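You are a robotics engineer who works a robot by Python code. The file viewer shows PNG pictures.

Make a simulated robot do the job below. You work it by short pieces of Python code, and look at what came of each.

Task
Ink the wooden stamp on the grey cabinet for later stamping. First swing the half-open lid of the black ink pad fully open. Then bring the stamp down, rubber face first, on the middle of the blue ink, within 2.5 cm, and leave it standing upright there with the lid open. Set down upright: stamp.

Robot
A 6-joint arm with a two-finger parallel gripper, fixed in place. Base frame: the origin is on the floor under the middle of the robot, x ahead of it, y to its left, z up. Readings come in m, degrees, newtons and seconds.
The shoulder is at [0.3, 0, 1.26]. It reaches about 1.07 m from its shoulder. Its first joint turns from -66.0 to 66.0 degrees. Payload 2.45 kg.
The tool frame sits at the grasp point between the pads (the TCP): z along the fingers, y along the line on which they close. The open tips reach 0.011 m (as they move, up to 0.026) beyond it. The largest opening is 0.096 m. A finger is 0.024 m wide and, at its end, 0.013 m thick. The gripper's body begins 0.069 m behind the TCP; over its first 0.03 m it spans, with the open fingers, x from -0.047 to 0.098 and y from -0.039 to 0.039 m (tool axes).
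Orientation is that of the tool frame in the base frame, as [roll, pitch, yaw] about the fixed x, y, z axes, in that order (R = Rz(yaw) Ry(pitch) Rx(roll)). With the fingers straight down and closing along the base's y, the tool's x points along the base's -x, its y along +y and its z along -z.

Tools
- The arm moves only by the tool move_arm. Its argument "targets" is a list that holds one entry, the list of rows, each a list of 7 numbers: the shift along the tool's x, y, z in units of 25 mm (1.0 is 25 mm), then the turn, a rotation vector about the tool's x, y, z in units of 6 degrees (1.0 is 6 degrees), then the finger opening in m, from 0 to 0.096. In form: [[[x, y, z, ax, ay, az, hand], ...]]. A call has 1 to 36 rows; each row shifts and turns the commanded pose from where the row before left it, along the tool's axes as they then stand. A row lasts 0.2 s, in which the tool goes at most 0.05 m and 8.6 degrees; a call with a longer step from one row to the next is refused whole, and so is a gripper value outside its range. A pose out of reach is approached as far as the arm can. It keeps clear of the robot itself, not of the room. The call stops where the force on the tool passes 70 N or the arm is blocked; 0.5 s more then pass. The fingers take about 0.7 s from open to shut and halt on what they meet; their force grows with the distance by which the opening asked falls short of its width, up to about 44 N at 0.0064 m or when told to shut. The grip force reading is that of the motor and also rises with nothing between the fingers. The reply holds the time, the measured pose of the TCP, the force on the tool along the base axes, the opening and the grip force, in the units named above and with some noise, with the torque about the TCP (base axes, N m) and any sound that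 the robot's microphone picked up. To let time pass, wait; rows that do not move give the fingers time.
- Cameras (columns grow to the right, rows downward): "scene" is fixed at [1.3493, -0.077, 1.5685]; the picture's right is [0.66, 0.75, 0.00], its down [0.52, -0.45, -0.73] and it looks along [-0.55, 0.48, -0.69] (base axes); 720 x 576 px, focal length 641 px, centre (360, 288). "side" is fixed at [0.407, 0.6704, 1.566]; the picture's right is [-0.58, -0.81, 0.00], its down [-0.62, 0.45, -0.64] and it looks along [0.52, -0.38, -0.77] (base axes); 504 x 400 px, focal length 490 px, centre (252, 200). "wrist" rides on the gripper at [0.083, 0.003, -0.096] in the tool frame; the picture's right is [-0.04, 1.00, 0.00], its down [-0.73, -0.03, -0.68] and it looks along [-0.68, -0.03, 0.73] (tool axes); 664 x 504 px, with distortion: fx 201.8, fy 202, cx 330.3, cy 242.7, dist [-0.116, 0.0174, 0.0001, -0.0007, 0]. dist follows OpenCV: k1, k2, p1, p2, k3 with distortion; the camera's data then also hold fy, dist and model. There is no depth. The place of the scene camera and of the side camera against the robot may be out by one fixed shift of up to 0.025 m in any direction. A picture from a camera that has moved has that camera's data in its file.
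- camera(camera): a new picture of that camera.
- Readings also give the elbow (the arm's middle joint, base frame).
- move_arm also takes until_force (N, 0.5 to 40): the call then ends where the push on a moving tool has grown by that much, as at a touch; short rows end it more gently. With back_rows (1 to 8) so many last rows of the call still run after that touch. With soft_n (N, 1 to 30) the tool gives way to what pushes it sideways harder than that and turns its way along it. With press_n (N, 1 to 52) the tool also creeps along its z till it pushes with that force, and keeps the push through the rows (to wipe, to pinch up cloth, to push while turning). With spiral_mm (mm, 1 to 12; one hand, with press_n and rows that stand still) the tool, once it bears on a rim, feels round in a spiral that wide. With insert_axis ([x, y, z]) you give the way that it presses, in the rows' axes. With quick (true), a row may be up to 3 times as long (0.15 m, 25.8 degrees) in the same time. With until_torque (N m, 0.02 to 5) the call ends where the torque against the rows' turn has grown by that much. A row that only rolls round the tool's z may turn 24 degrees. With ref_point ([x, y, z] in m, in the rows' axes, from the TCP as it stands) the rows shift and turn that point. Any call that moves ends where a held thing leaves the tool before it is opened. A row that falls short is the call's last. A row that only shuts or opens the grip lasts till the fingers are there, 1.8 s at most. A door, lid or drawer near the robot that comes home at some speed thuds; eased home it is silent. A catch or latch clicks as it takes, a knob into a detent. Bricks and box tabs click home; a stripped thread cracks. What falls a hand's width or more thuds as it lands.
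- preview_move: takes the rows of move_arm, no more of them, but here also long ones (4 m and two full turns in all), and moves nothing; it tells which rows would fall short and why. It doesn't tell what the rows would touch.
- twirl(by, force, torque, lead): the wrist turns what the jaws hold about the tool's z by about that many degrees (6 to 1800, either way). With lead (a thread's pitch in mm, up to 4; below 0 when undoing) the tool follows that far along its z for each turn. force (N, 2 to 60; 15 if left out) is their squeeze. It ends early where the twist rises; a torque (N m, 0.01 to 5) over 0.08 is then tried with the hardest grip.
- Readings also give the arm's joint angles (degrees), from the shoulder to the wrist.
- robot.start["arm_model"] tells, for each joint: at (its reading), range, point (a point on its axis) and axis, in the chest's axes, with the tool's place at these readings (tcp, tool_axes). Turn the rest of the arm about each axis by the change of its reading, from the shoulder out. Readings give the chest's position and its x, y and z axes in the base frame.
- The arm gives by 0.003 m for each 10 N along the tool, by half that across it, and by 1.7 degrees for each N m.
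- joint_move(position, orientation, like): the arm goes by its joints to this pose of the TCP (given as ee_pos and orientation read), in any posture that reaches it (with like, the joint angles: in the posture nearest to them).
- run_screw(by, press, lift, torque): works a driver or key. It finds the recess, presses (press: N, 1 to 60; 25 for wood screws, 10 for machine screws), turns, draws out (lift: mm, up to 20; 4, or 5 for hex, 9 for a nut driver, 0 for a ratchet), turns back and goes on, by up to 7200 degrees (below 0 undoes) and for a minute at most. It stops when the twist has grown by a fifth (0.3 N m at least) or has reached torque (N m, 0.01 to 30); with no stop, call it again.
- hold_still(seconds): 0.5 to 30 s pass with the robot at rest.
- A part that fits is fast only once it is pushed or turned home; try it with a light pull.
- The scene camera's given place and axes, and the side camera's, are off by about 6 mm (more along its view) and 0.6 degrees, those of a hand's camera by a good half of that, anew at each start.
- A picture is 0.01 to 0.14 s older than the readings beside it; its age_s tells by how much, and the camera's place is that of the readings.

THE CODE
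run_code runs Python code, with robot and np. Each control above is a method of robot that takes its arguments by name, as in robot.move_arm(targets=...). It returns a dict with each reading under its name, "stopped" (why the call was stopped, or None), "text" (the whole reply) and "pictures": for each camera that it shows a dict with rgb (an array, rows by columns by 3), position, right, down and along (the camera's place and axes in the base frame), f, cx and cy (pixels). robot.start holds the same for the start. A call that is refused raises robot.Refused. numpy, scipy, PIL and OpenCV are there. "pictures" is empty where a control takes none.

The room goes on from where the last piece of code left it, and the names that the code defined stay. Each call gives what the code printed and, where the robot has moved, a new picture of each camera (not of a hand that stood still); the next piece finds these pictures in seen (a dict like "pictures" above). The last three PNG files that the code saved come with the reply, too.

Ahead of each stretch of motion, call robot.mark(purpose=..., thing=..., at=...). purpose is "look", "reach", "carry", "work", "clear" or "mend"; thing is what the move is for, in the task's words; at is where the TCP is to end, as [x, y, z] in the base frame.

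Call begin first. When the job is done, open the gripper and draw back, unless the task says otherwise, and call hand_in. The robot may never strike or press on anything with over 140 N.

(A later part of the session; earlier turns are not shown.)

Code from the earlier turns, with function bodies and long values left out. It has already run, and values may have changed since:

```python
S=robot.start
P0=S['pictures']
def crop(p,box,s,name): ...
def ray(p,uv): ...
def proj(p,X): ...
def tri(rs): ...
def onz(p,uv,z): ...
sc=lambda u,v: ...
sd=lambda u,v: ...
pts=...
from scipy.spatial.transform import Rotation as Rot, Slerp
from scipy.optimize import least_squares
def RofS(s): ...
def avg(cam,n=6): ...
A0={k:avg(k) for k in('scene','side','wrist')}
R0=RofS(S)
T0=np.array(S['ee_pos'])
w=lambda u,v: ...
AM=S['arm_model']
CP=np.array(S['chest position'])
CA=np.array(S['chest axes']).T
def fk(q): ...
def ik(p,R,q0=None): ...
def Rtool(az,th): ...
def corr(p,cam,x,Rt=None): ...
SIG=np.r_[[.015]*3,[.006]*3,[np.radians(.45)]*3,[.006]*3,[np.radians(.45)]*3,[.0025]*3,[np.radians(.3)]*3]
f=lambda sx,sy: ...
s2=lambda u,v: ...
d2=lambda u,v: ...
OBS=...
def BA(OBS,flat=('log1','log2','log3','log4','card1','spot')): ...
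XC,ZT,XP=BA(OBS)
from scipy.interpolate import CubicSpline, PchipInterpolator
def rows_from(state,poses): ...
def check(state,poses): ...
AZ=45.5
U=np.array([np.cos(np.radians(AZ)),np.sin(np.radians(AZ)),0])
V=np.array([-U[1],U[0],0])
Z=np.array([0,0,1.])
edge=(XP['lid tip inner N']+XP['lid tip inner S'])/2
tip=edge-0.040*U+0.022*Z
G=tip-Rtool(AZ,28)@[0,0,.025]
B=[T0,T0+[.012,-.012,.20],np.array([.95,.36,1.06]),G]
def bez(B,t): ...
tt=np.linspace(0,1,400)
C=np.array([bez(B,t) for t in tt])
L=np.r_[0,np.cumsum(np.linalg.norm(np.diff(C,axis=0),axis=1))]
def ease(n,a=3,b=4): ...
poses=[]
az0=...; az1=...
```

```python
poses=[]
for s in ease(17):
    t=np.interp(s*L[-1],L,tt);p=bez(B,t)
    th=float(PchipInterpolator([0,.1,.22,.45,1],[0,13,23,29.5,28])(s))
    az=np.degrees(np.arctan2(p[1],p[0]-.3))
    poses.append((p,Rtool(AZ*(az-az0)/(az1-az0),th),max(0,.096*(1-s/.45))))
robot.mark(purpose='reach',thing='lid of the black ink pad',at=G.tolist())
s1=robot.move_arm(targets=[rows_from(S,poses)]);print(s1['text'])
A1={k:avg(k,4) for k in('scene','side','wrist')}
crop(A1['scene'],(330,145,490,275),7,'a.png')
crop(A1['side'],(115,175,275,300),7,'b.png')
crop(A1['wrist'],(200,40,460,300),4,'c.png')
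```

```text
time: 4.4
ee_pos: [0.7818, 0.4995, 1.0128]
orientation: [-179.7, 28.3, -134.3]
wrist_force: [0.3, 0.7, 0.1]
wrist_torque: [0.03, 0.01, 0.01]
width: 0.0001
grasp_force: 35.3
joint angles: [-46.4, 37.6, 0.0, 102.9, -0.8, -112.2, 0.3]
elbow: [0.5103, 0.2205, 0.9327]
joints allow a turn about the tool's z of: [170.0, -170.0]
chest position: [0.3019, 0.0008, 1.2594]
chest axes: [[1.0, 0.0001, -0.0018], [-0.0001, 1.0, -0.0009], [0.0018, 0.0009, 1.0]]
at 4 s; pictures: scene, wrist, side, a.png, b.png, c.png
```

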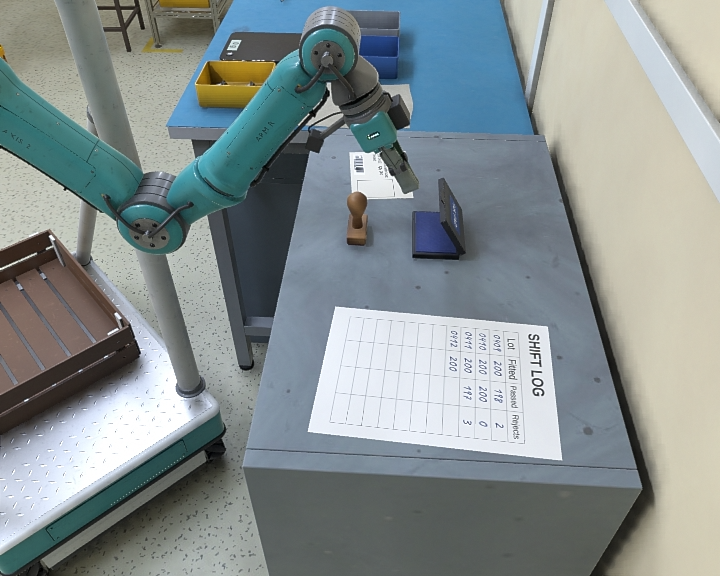

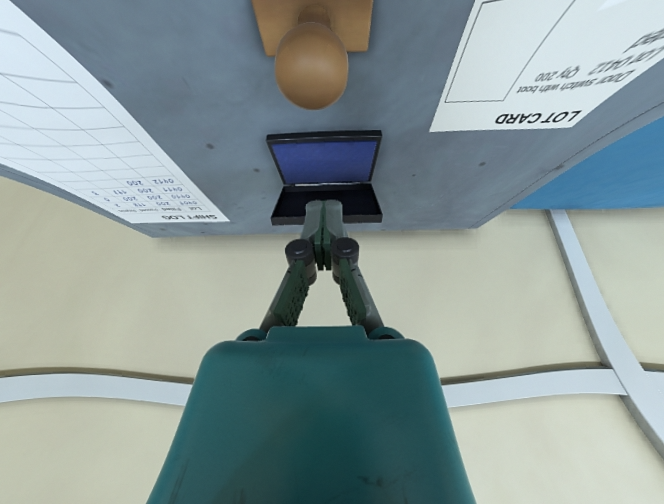

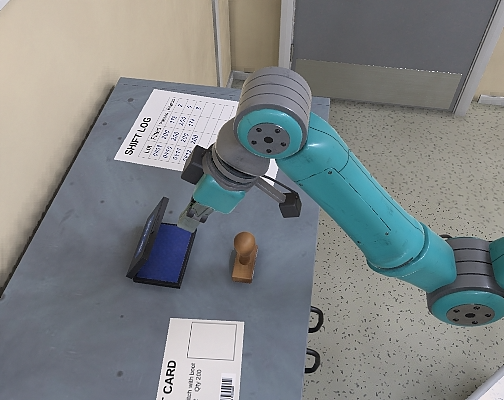

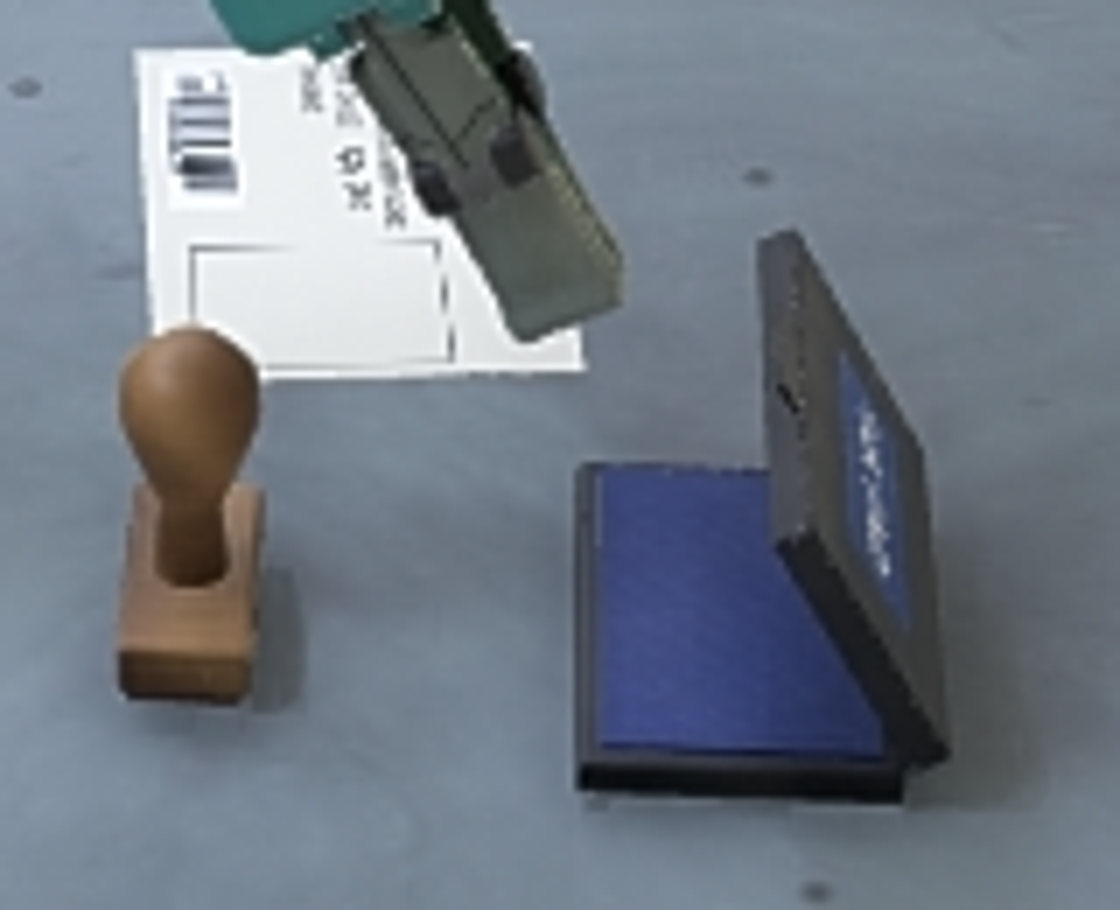

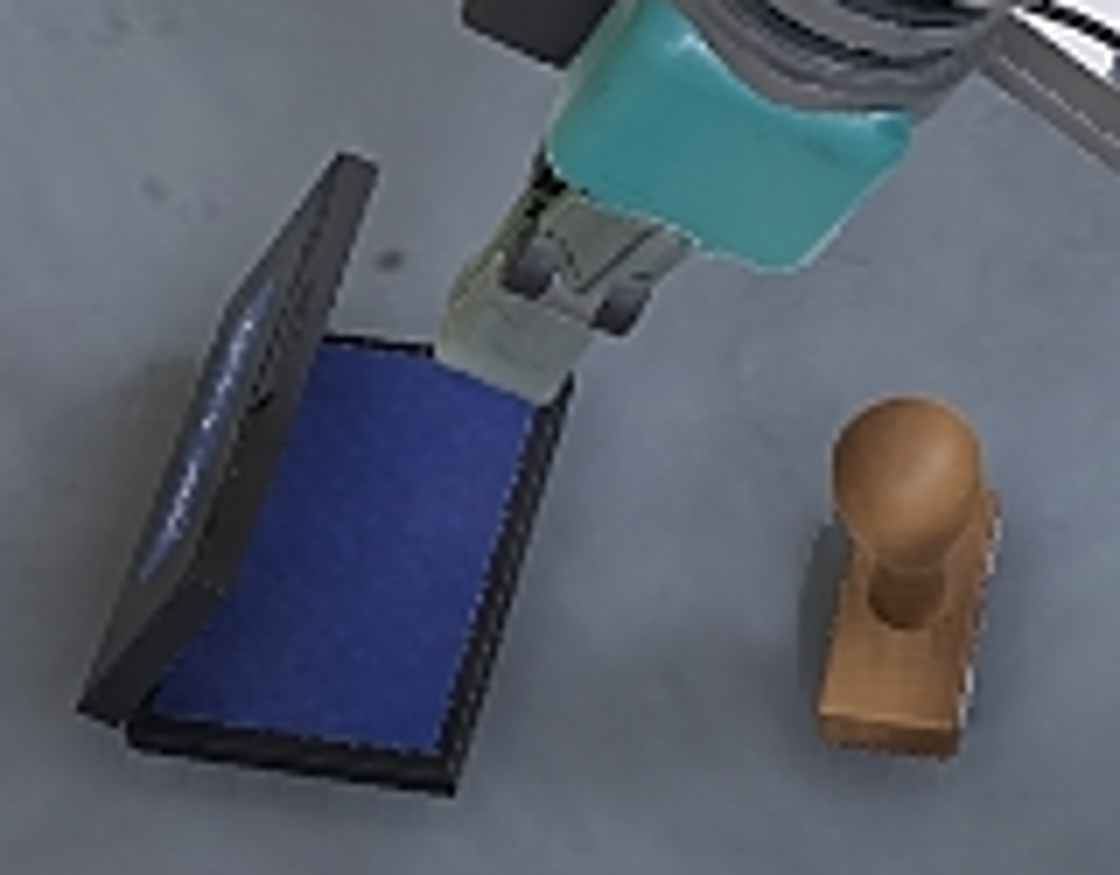

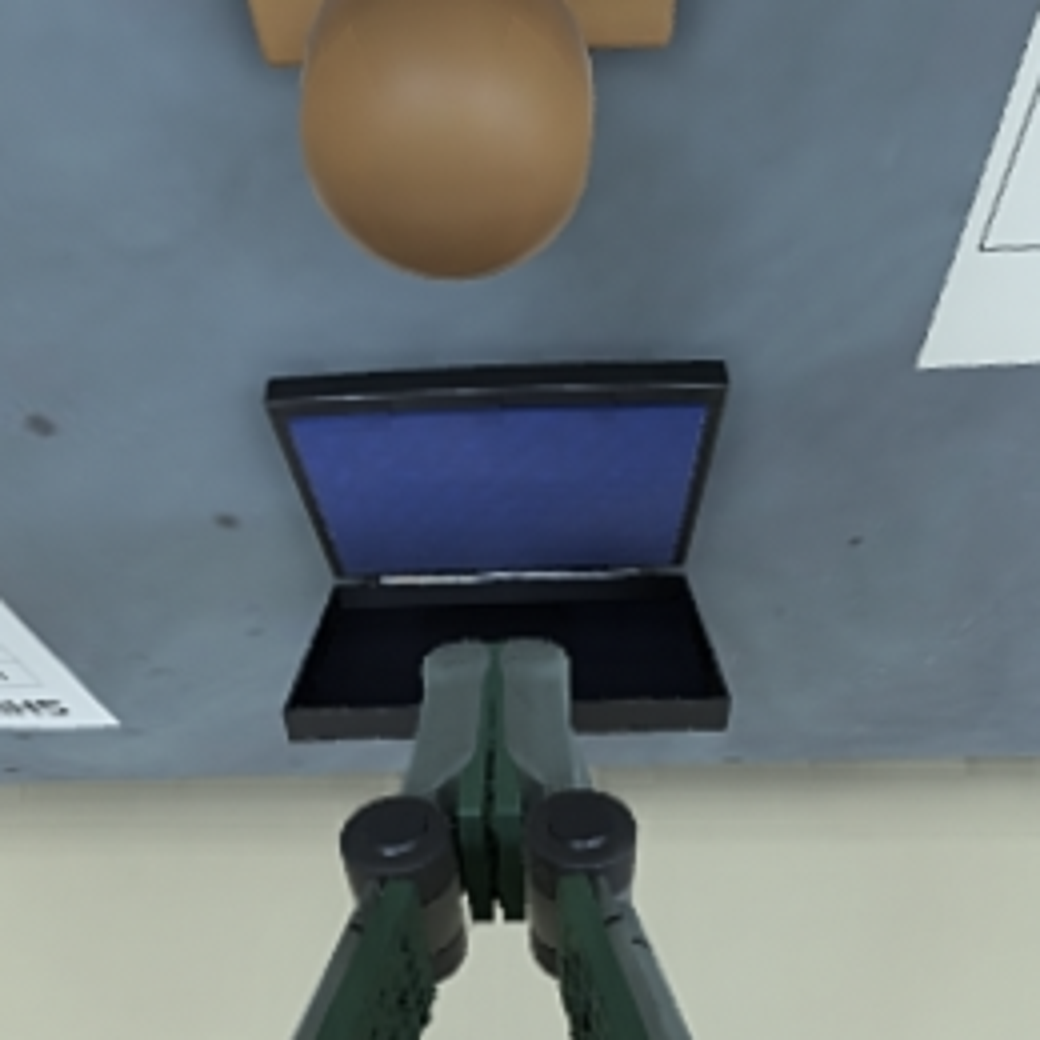

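```python
R1=RofS(s1);T1=np.array(s1['ee_pos']);w1=lambda u,v:(200+u/4-.5,40+v/4-.5)
W1=A1['wrist']
OB2=list(OBS)
for n,uv in {'base front top S':(266,405),'base front top N':(727,386),'ink front S':(288,419),'ink front N':(706,406),'lid tip inner S':(285,712),'lid tip inner N':(731,698),'lid tip outer S':(289,742),'lid tip outer N':(727,730),'card1':(917,368),'log2':(121,724),'spot':(227,521),'stamp top NE':(670,45)}.items():
    OB2.append((n,'wrist',W1,R1,w1(*uv),.7))
OB2+=[('spot2','wrist',W1,R1,w1(39,425),.7),('spot2','side',P0['side'],None,sd(600,101),.7),
('stamp top SE','wrist',W1,R1,w1(267,66),.7),('stamp top SE','scene',P0['scene'],None,sc(254,515),.7)]
XC,ZT,XP=BA(OB2,flat=('log1','log2','log3','log4','card1','spot','spot2'))
SC=corr(P0['scene'],'scene',XC);SD=corr(P0['side'],'side',XC);W1c=corr(W1,'wrist',XC,R1)
for zt in(.022,.026):
  for sx in(1,-1):
    print(zt,sx,(proj(SC,T1+R1@[sx*.012,-.011,zt])+.5-[330,145])*7,(proj(SD,T1+R1@[sx*.012,.011,zt])+.5-[115,175])*7,(proj(W1c,T1+R1@[sx*.012,0,zt])+.5-[200,40])*4)
uvz=lambda X:np.array([X@U,X@V,X[2]])
for n in XP: print(n,uvz(XP[n]))
for z in(.907,.909,.911): print(z,uvz(onz(W1c,w1(335,581),z)),uvz(onz(W1c,w1(684,568),z)),uvz(onz(SC,sc(905,628),z)),uvz(onz(SD,sd(127,660),z)))
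print(uvz(T1))
```

```text
cost 15.113159099873211 x [[-0.0077  0.0008 -0.0168]
 [-0.0036 -0.0015  0.0017]
 [-0.0113 -0.0055 -0.0079]
 [ 0.0023  0.0017 -0.0043]
 [ 0.0093  0.0063 -0.0016]
 [ 0.0006  0.0053 -0.0014]
 [-0.0055  0.      0.0042]] table 0.8998943130818754 0.0010136239513597988
base front top N [0.7568 0.5503 0.9102] [0.0011 0.0014 0.0014]
base front top S [0.8328 0.4746 0.9098] [0.0012 0.0011 0.0013]
card1 [0.7239 0.587  0.9001] [0.0011 0.0015 0.0011]
ink front N [0.7633 0.5513 0.9112] [0.0011 0.0014 0.0014]
ink front S [0.833  0.4807 0.9108] [0.0012 0.0011 0.0013]
knob ctr [0.7323 0.4501 0.9654] [0.0013 0.0014 0.0015]
lid hinge outer N [0.8124 0.6079 0.9174] [0.0015 0.0016 0.0017]
lid hinge outer S [0.8889 0.532  0.9152] [0.0015 0.0014 0.0015]
lid tip inner N [0.7823 0.5775 0.9724] [0.0012 0.0015 0.0012]
lid tip inner S [0.8601 0.5003 0.9722] [0.0013 0.0011 0.0011]
lid tip outer N [0.7879 0.5829 0.977 ] [0.0012 0.0015 0.0012]
lid tip outer S [0.8652 0.505  0.9766] [0.0014 0.0012 0.0011]
log1 [0.8345 0.318  0.8999] [0.0013 0.0012 0.0011]
log2 [1.0588 0.5132 0.8998] [0.0016 0.0014 0.0011]
log3 [1.1958 0.355  0.8998] [0.0015 0.0015 0.0011]
log4 [0.9712 0.1604 0.8997] [0.0009 0.0009 0.001 ]
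spot [0.8903 0.4902 0.9   ] [0.0013 0.0012 0.0011]
spot2 [0.8854 0.4349 0.8999] [0.0015 0.0011 0.0011]
stamp top NE [0.721  0.4824 0.9167] [0.0009 0.0012 0.0015]
stamp top NW [0.7003 0.461  0.917 ] [0.0013 0.0015 0.0016]
stamp top SE [0.7645 0.439  0.917 ] [0.001  0.001  0.0015]
stamp top SW [0.7427 0.4193 0.9164] [0.0013 0.0014 0.0015]
0.022 1 [512.1881 351.1321] [552.8557 403.7091] [490.4164 637.2947]
0.022 -1 [614.2556 309.3767] [442.6543 357.5671] [499.4795 748.0187]
0.026 1 [520.3666 364.8852] [545.3113 412.7704] [491.0364 625.6279]
0.026 -1 [622.2559 323.3583] [435.5075 366.9166] [499.8519 735.3038]
base front top N [ 0.9229 -0.1541  0.9102]
base front top S [ 0.9222 -0.2614  0.9098]
card1 [ 0.9261 -0.1049  0.9001]
ink front N [ 0.9282 -0.158   0.9112]
ink front S [ 0.9267 -0.2573  0.9108]
knob ctr [ 0.8343 -0.2068  0.9654]
lid hinge outer N [ 1.003  -0.1534  0.9174]
lid hinge outer S [ 1.0024 -0.2611  0.9152]
lid tip inner N [ 0.9603 -0.1532  0.9724]
lid tip inner S [ 0.9597 -0.2628  0.9722]
lid tip outer N [ 0.968  -0.1534  0.977 ]
lid tip outer S [ 0.9666 -0.2631  0.9766]
log1 [ 0.8117 -0.3723  0.8999]
log2 [ 1.1081 -0.3955  0.8998]
log3 [ 1.0914 -0.6041  0.8998]
log4 [ 0.7951 -0.5803  0.8997]
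spot [ 0.9736 -0.2914  0.9   ]
spot2 [ 0.9308 -0.3267  0.8999]
stamp top NE [ 0.8494 -0.1761  0.9167]
stamp top NW [ 0.8197 -0.1764  0.917 ]
stamp top SE [ 0.8489 -0.2376  0.917 ]
stamp top SW [ 0.8197 -0.2358  0.9164]
0.907 [ 0.9974 -0.2639  0.907 ] [ 0.9979 -0.153   0.907 ] [ 0.9935 -0.2574  0.907 ] [ 0.9953 -0.1553  0.907 ]
0.909 [ 0.9947 -0.2631  0.909 ] [ 0.9952 -0.1536  0.909 ] [ 0.9932 -0.2597  0.909 ] [ 0.9945 -0.1543  0.909 ]
0.911 [ 0.9919 -0.2622  0.911 ] [ 0.9924 -0.1542  0.911 ] [ 0.9928 -0.2621  0.911 ] [ 0.9938 -0.1532  0.911 ]
[ 0.9042 -0.2075  1.0128]
at 4 s; pictures: none, as the robot has not moved
```

```python
HU,HZ,HV=.9945,.910,-.208
P=lambda u,v,z:u*U+v*V+z*Z
CT=np.array([-.012,0,.022])
def arc(phi,th,r=.060):
    R=Rtool(AZ,th);a=np.radians(phi)
    return (P(HU-r*np.cos(a),HV,HZ+r*np.sin(a))-R@CT,R,0)
c0=T1+R1@CT;c1=arc(52,20)[0]+Rtool(AZ,20)@CT
Bc=[c0,c0+.008*U-.025*Z,c1-.016*U-.008*Z,c1]
poses=[]
for t in(.1,.27,.46,.66,.85,1):
    R=Rtool(AZ,28-8*min(1,t/.8));poses.append((bez(Bc,t)-R@CT,R,0))
poses+=[arc(a,20) for a in(57,62,67,73,79,85,91,97,102,105)]
rows=check(s1,poses)
robot.mark(purpose='work',thing='lid of the black ink pad',at=poses[-1][0].tolist())
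s2_=robot.move_arm(targets=[rows]);print(s2_['text'])
def look():
    A={k:avg(k,4) for k in('scene','side','wrist')}
    crop(A['scene'],(380,155,540,275),7,'a.png')
    crop(A['side'],(60,175,220,300),7,'b.png')
    crop(A['wrist'],(200,40,460,300),4,'c.png');return A
A2=look()
```

```text
[0.7838 0.5014 1.0058] [ -46.1   37.8    0.   101.3   -0.3 -112.2    0.4] step 0.008 1.3 cam [0.701 0.417 1.023] 0
[0.7871 0.5047 0.9943] [ -46.1   38.1   -0.    99.1   -0.3 -111.9    0.4] step 0.012 1.7 cam [0.704 0.42  1.015] 0
[0.7912 0.5088 0.9833] [ -46.1   38.7   -0.    96.5   -0.2 -111.8    0.4] step 0.012 1.9 cam [0.709 0.425 1.008] 0
[0.7962 0.5136 0.9753] [ -46.    39.7   -0.    93.5   -0.2 -111.8    0.4] step 0.011 2.0 cam [0.715 0.431 1.004] 0
[0.8016 0.519  0.9724] [ -46.    40.9   -0.    90.8   -0.2 -111.8    0.4] step 0.008 1.4 cam [0.721 0.437 1.004] 0
[0.8063 0.5238 0.9738] [ -46.    41.8    0.    89.4   -0.2 -111.2    0.4] step 0.007 0.0 cam [0.725 0.441 1.005] 0
[0.8093 0.5268 0.9769] [ -46.    42.4    0.    88.6   -0.2 -111.     0.4] step 0.005 0.0 cam [0.728 0.444 1.008] 0
[0.8125 0.53   0.9795] [ -46.    43.1   -0.    87.7   -0.2 -110.8    0.4] step 0.005 0.0 cam [0.731 0.448 1.011] 0
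[0.8158 0.5334 0.9818] [ -46.    43.8   -0.    86.7   -0.2 -110.5    0.4] step 0.005 0.0 cam [0.735 0.451 1.013] 0
[0.8199 0.5376 0.9839] [ -46.    44.6    0.    85.4   -0.2 -110.     0.4] step 0.006 0.0 cam [0.739 0.455 1.015] 0
[0.8242 0.542  0.9855] [ -46.    45.4   -0.    84.1   -0.2 -109.5    0.4] step 0.006 0.0 cam [0.743 0.459 1.017] 0
[0.8286 0.5464 0.9863] [ -46.    46.2    0.    82.6   -0.2 -108.8    0.4] step 0.006 0.0 cam [0.747 0.464 1.018] 0
[0.833  0.5509 0.9866] [ -46.    46.9   -0.    81.2   -0.2 -108.1    0.4] step 0.006 0.0 cam [0.752 0.468 1.018] 0
[0.8374 0.5553 0.9861] [ -46.    47.6    0.    79.7   -0.2 -107.3    0.4] step 0.006 0.0 cam [0.756 0.473 1.017] 0
[0.841  0.559  0.9853] [ -46.    48.2   -0.    78.4   -0.2 -106.6    0.4] step 0.005 0.0 cam [0.76  0.477 1.017] 0
[0.8431 0.5612 0.9845] [ -46.    48.5    0.    77.6   -0.2 -106.1    0.4] step 0.003 0.0 cam [0.762 0.479 1.016] 0
every row is in reach
time: 7.9
ee_pos: [0.8429, 0.5614, 0.985]
orientation: [179.8, 19.8, -134.6]
wrist_force: [0.7, 0.3, -0.4]
wrist_torque: [0.01, 0.01, 0.04]
width: 0.0001
grasp_force: 36.0
joint angles: [-46.1, 48.6, 0.0, 77.6, -0.2, -106.4, 0.6]
elbow: [0.5495, 0.2578, 0.9956]
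joints allow a turn about the tool's z of: [170.0, -170.0]
chest position: [0.302, 0.001, 1.2594]
chest axes: [[1.0, 0.0, -0.0019], [0.0, 1.0, -0.001], [0.0019, 0.001, 1.0]]
at 9 s; pictures: scene, wrist, side, a.png, b.png, c.png
```

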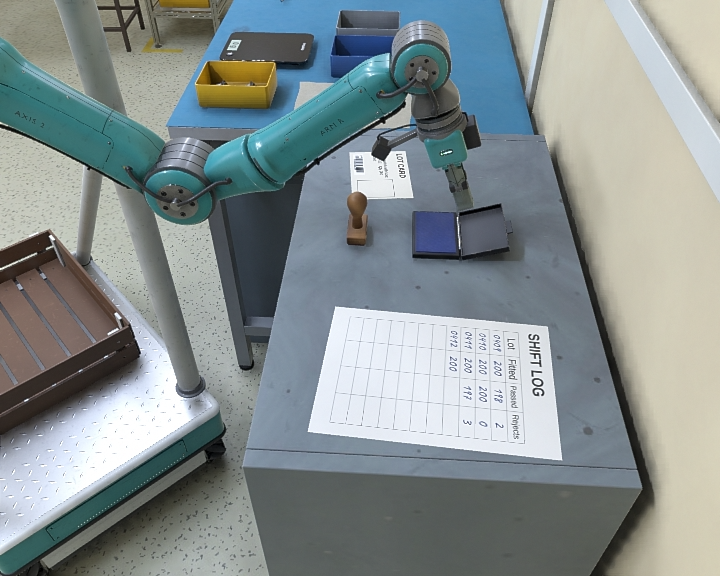

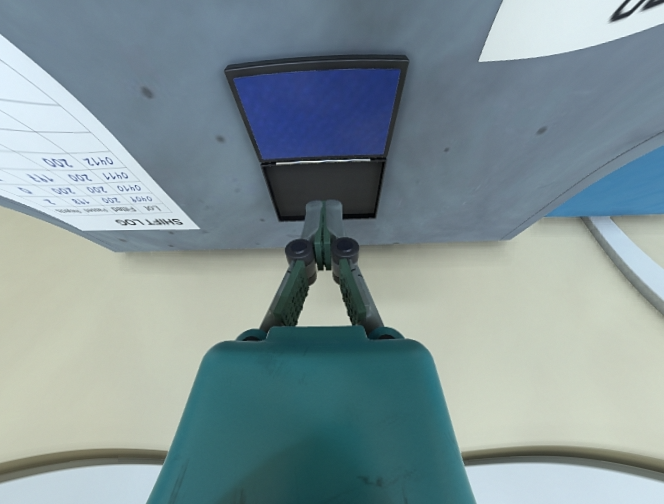

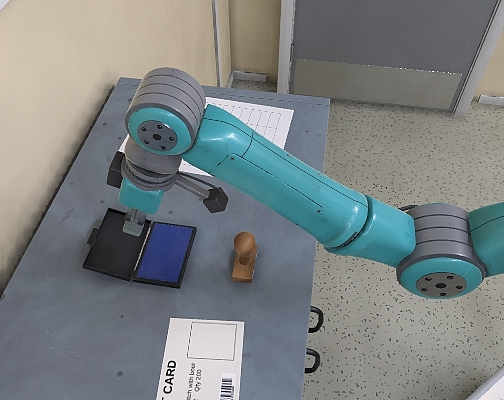

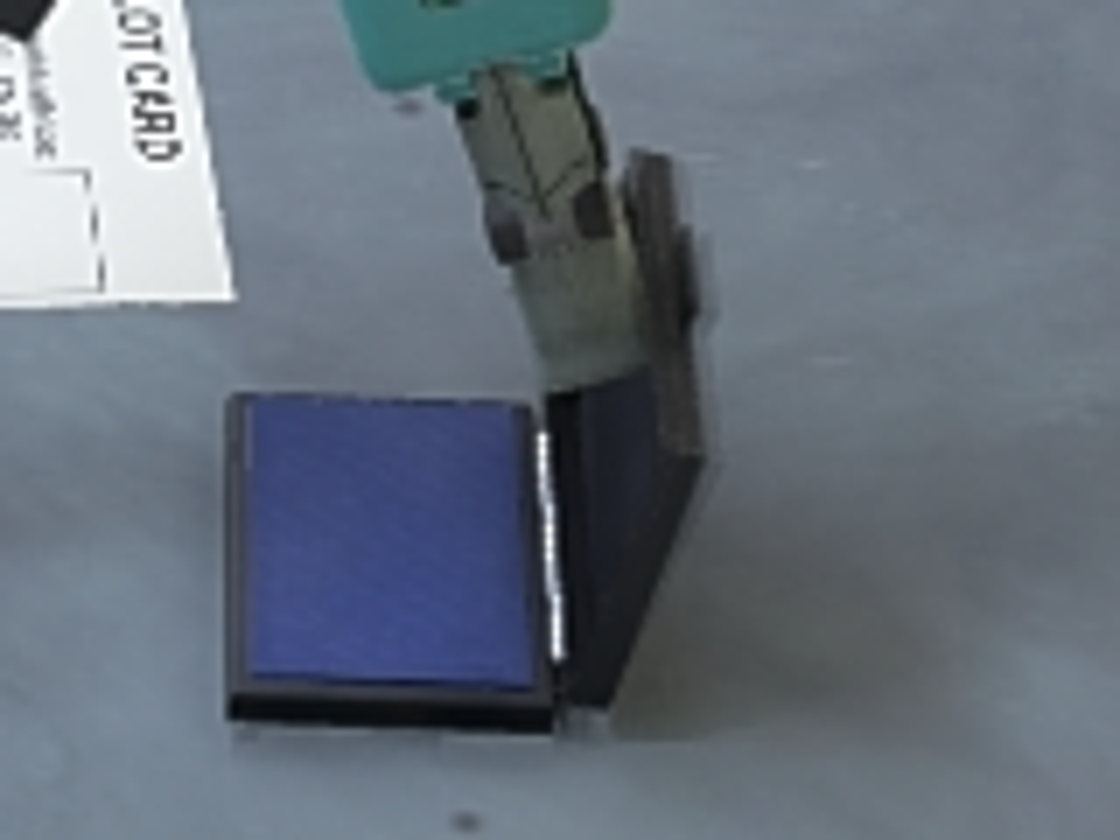

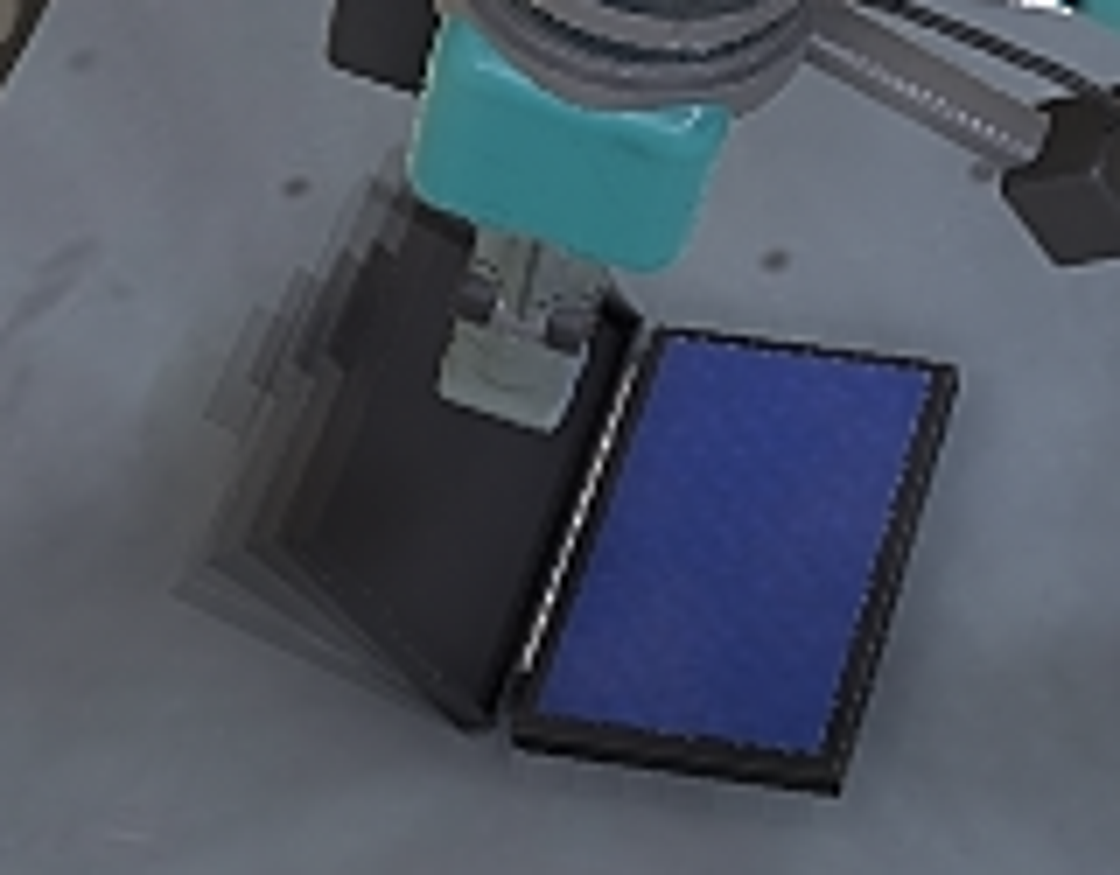

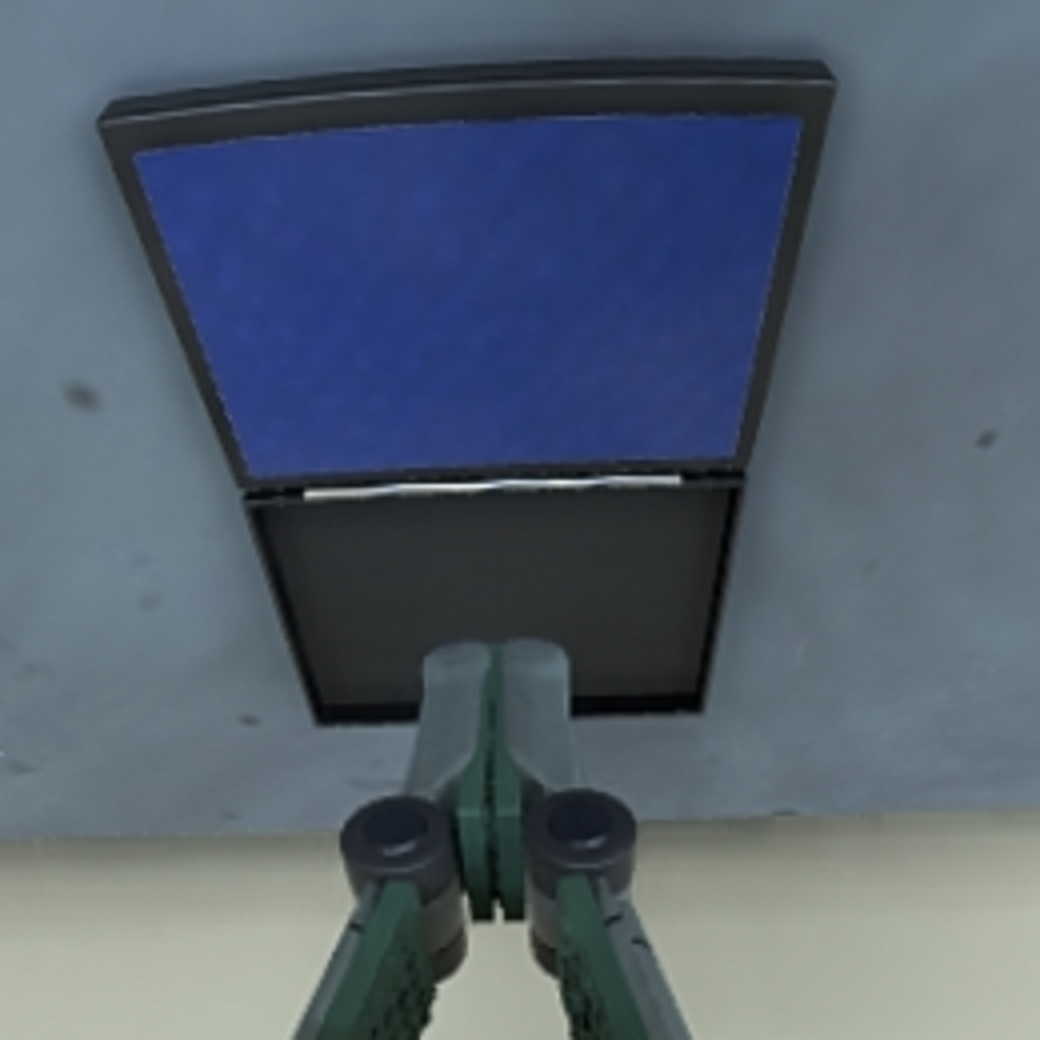

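```python
A3=look()
R2=RofS(s2_);T2=np.array(s2_['ee_pos']);W2c=corr(A3['wrist'],'wrist',XC,R2)
print(np.abs(A3['wrist']['rgb'].astype(int)-A2['wrist']['rgb'])[150:230,250:400].max())
for phi in(150,155,160,165,170,175,180):
    a=np.radians(phi);o=[]
    for v in(-.2628,-.1532):
        X=P(HU-.0715*np.cos(a),v,HZ+.0715*np.sin(a))
        o+=[((proj(SC,X)+.5-[380,155])*7).round(),((proj(SD,X)+.5-[60,175])*7).round(),((proj(W2c,X)+.5-[200,40])*4).round()]
    print(phi,*o)
for uv in[(132,154),(803,117),(251,479),(736,457)]: print(uvz(onz(W2c,w1(*uv),.911)))
```

```text
4
150 [873. 585.] [361. 194.] [289. 784.] [820. 281.] [185. 604.] [714. 767.]
155 [883. 605.] [354. 208.] [295. 772.] [829. 301.] [179. 617.] [710. 754.]
160 [890. 627.] [350. 223.] [300. 758.] [836. 321.] [175. 630.] [705. 741.]
165 [895. 648.] [348. 238.] [304. 743.] [840. 342.] [174. 644.] [701. 726.]
170 [896. 670.] [349. 254.] [307. 727.] [842. 364.] [176. 659.] [698. 710.]
175 [896. 692.] [351. 270.] [310. 711.] [842. 385.] [180. 674.] [695. 694.]
180 [893. 713.] [356. 286.] [313. 694.] [839. 407.] [187. 689.] [692. 677.]
[ 0.9262 -0.2544  0.911 ]
[ 0.9271 -0.1547  0.911 ]
[ 0.9886 -0.2554  0.911 ]
[ 0.9894 -0.1545  0.911 ]
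at 9 s; pictures: a.png, b.png, c.png
```

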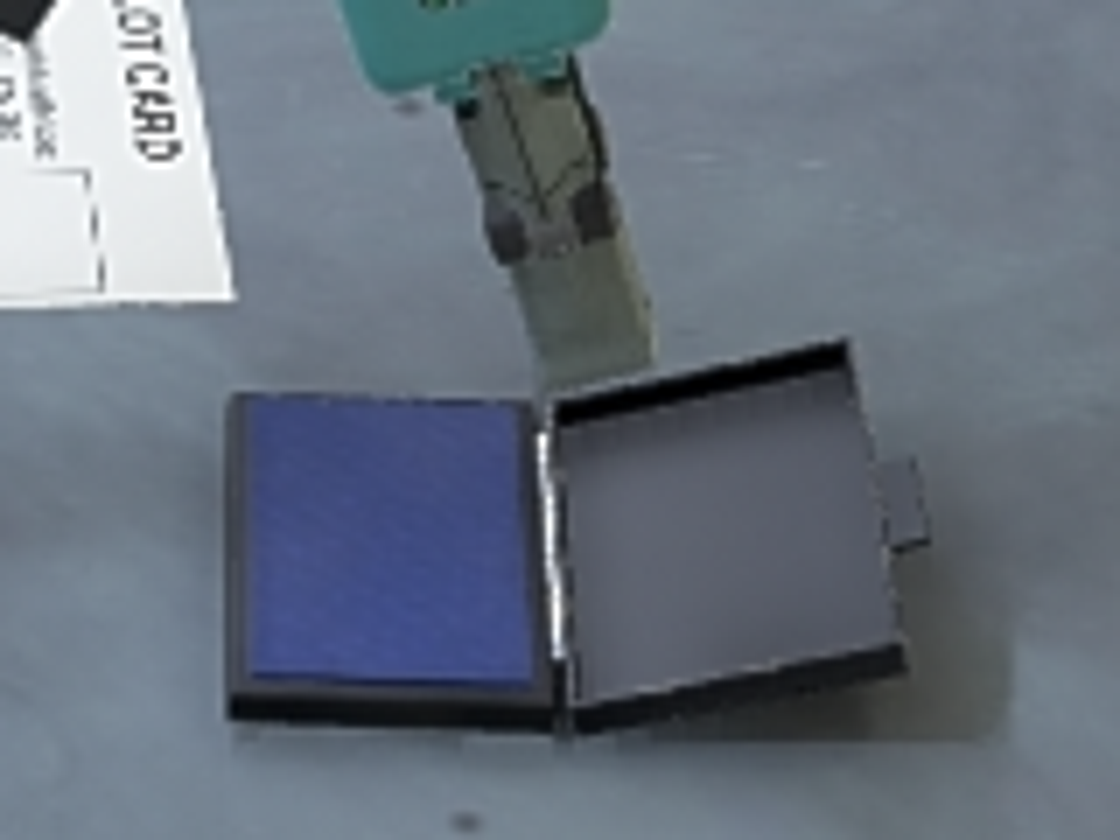

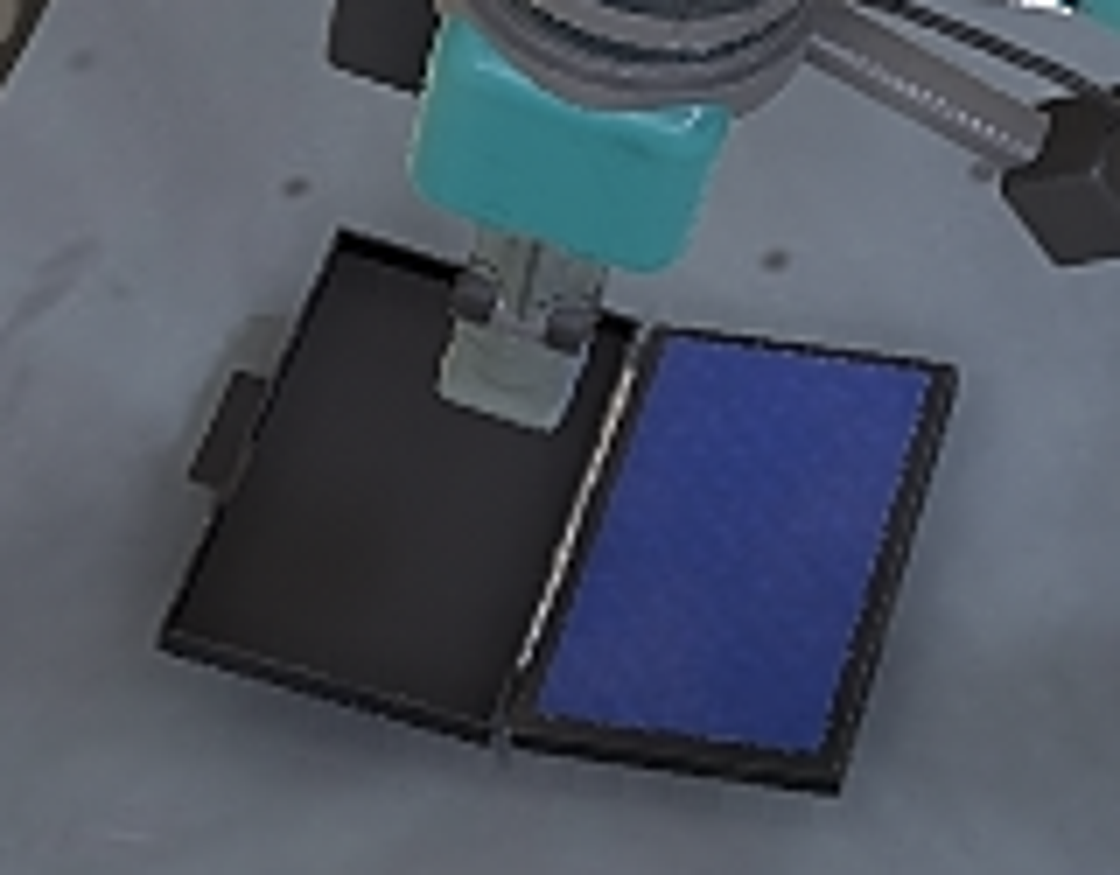

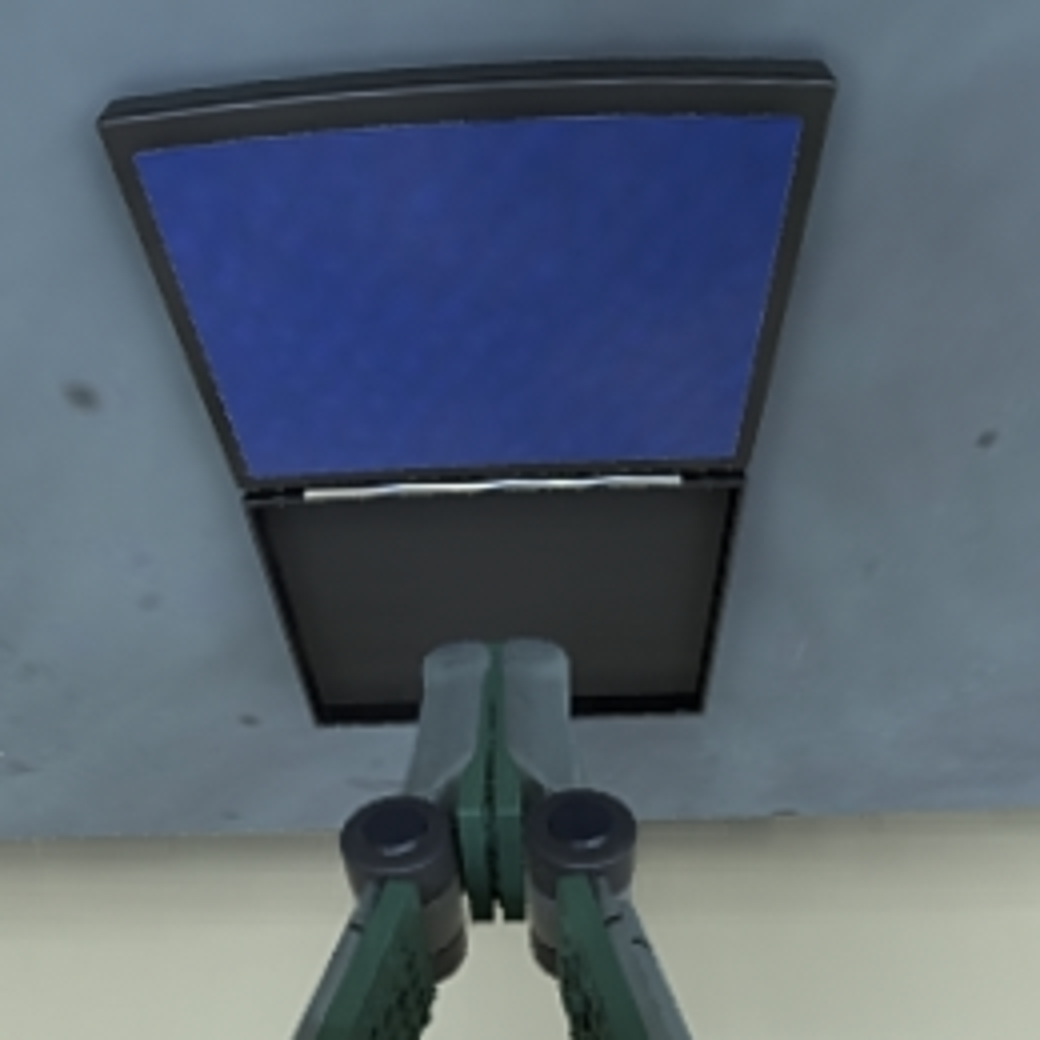

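```python
TH=33
GK=P(.8344,-.2060,.9645)
def curve(B,n,a=2,b=3):
    tt=np.linspace(0,1,400);C=np.array([bez(B,t) for t in tt]);L=np.r_[0,np.cumsum(np.linalg.norm(np.diff(C,axis=0),axis=1))]
    return [(s,bez(B,np.interp(s*L[-1],L,tt))) for s in ease(n,a,b)]
poses=[(p,Rtool(AZ,20+(TH-20)*min(1,s/.7)),min(.066,.066*s/.4)) for s,p in curve([T2,T2-.05*U+.03*Z,GK+.075*Z-.002*U,GK],12)]
rows=check(s2_,poses)
robot.mark(purpose='reach',thing='wooden stamp',at=GK.tolist())
s3=robot.move_arm(targets=[rows]);print(s3['text'])
A4={k:avg(k,3) for k in('scene','side','wrist')}
crop(A4['scene'],(290,145,450,275),7,'a.png')
crop(A4['side'],(165,185,325,300),7,'b.png')
crop(A4['wrist'],(200,80,460,340),4,'c.png')
print(uvz(np.array(s3['ee_pos'])))
```

```text
[0.8382 0.5566 0.9888] [ -46.    47.6    0.    80.    -0.2 -106.8    0.4] step 0.008 1.0 cam [0.757 0.474 1.019] 0.007
[0.8284 0.5467 0.9956] [ -46.    45.7    0.    84.6   -0.2 -108.1    0.4] step 0.015 1.5 cam [0.746 0.463 1.022] 0.02
[0.8157 0.534  1.0026] [ -46.1   43.4    0.    90.1   -0.2 -109.4    0.4] step 0.019 1.9 cam [0.733 0.45  1.026] 0.037
[0.8026 0.5209 1.0082] [ -46.1   41.1   -0.    95.4   -0.3 -110.5    0.4] step 0.019 1.9 cam [0.72  0.436 1.027] 0.053
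[0.7891 0.5075 1.0121] [ -46.1   38.7    0.   100.4   -0.3 -111.3    0.4] step 0.019 1.9 cam [0.706 0.423 1.027] 0.066
[0.7755 0.494  1.0141] [ -46.2   36.3   -0.   105.2   -0.4 -111.8    0.5] step 0.019 1.9 cam [0.692 0.409 1.025] 0.066
[0.7618 0.4804 1.0131] [ -46.3   33.6    0.   109.8   -0.4 -111.8    0.5] step 0.019 1.9 cam [0.678 0.395 1.021] 0.066
[0.7486 0.4674 1.0077] [ -46.3   30.8   -0.   113.7   -0.5 -111.5    0.5] step 0.019 1.4 cam [0.665 0.382 1.012] 0.066
[0.7379 0.4568 0.9958] [ -46.4   28.3    0.   116.    -0.5 -111.3    0.5] step 0.019 0.0 cam [0.654 0.371 1.   ] 0.066
[0.7329 0.4519 0.9809] [ -46.4   26.2   -0.   116.8   -0.5 -110.     0.6] step 0.016 0.0 cam [0.649 0.366 0.985] 0.066
[0.7318 0.4508 0.97  ] [ -46.4   25.    -0.   116.7   -0.5 -108.7    0.6] step 0.011 0.0 cam [0.648 0.365 0.975] 0.066
[0.7318 0.4507 0.9645] [ -46.4   24.5    0.   116.5   -0.5 -108.     0.6] step 0.006 0.0 cam [0.648 0.365 0.969] 0.066
every row is in reach
time: 11.3
ee_pos: [0.7317, 0.4512, 0.965]
orientation: [-180.0, 33.0, -134.6]
wrist_force: [0.0, -0.2, -0.4]
wrist_torque: [0.01, 0.06, -0.02]
width: 0.0661
grasp_force: 0.1
joint angles: [-46.5, 24.4, 0.0, 116.7, -0.7, -108.0, 0.7]
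elbow: [0.4504, 0.1621, 0.8724]
joints allow a turn about the tool's z of: [170.0, -170.0]
chest position: [0.3018, 0.0006, 1.2594]
chest axes: [[1.0, 0.0, -0.0018], [0.0, 1.0, -0.0007], [0.0018, 0.0007, 1.0]]
[ 0.8347 -0.2056  0.965 ]
at 11 s; pictures: scene, wrist, side, a.png, b.png, c.png
```

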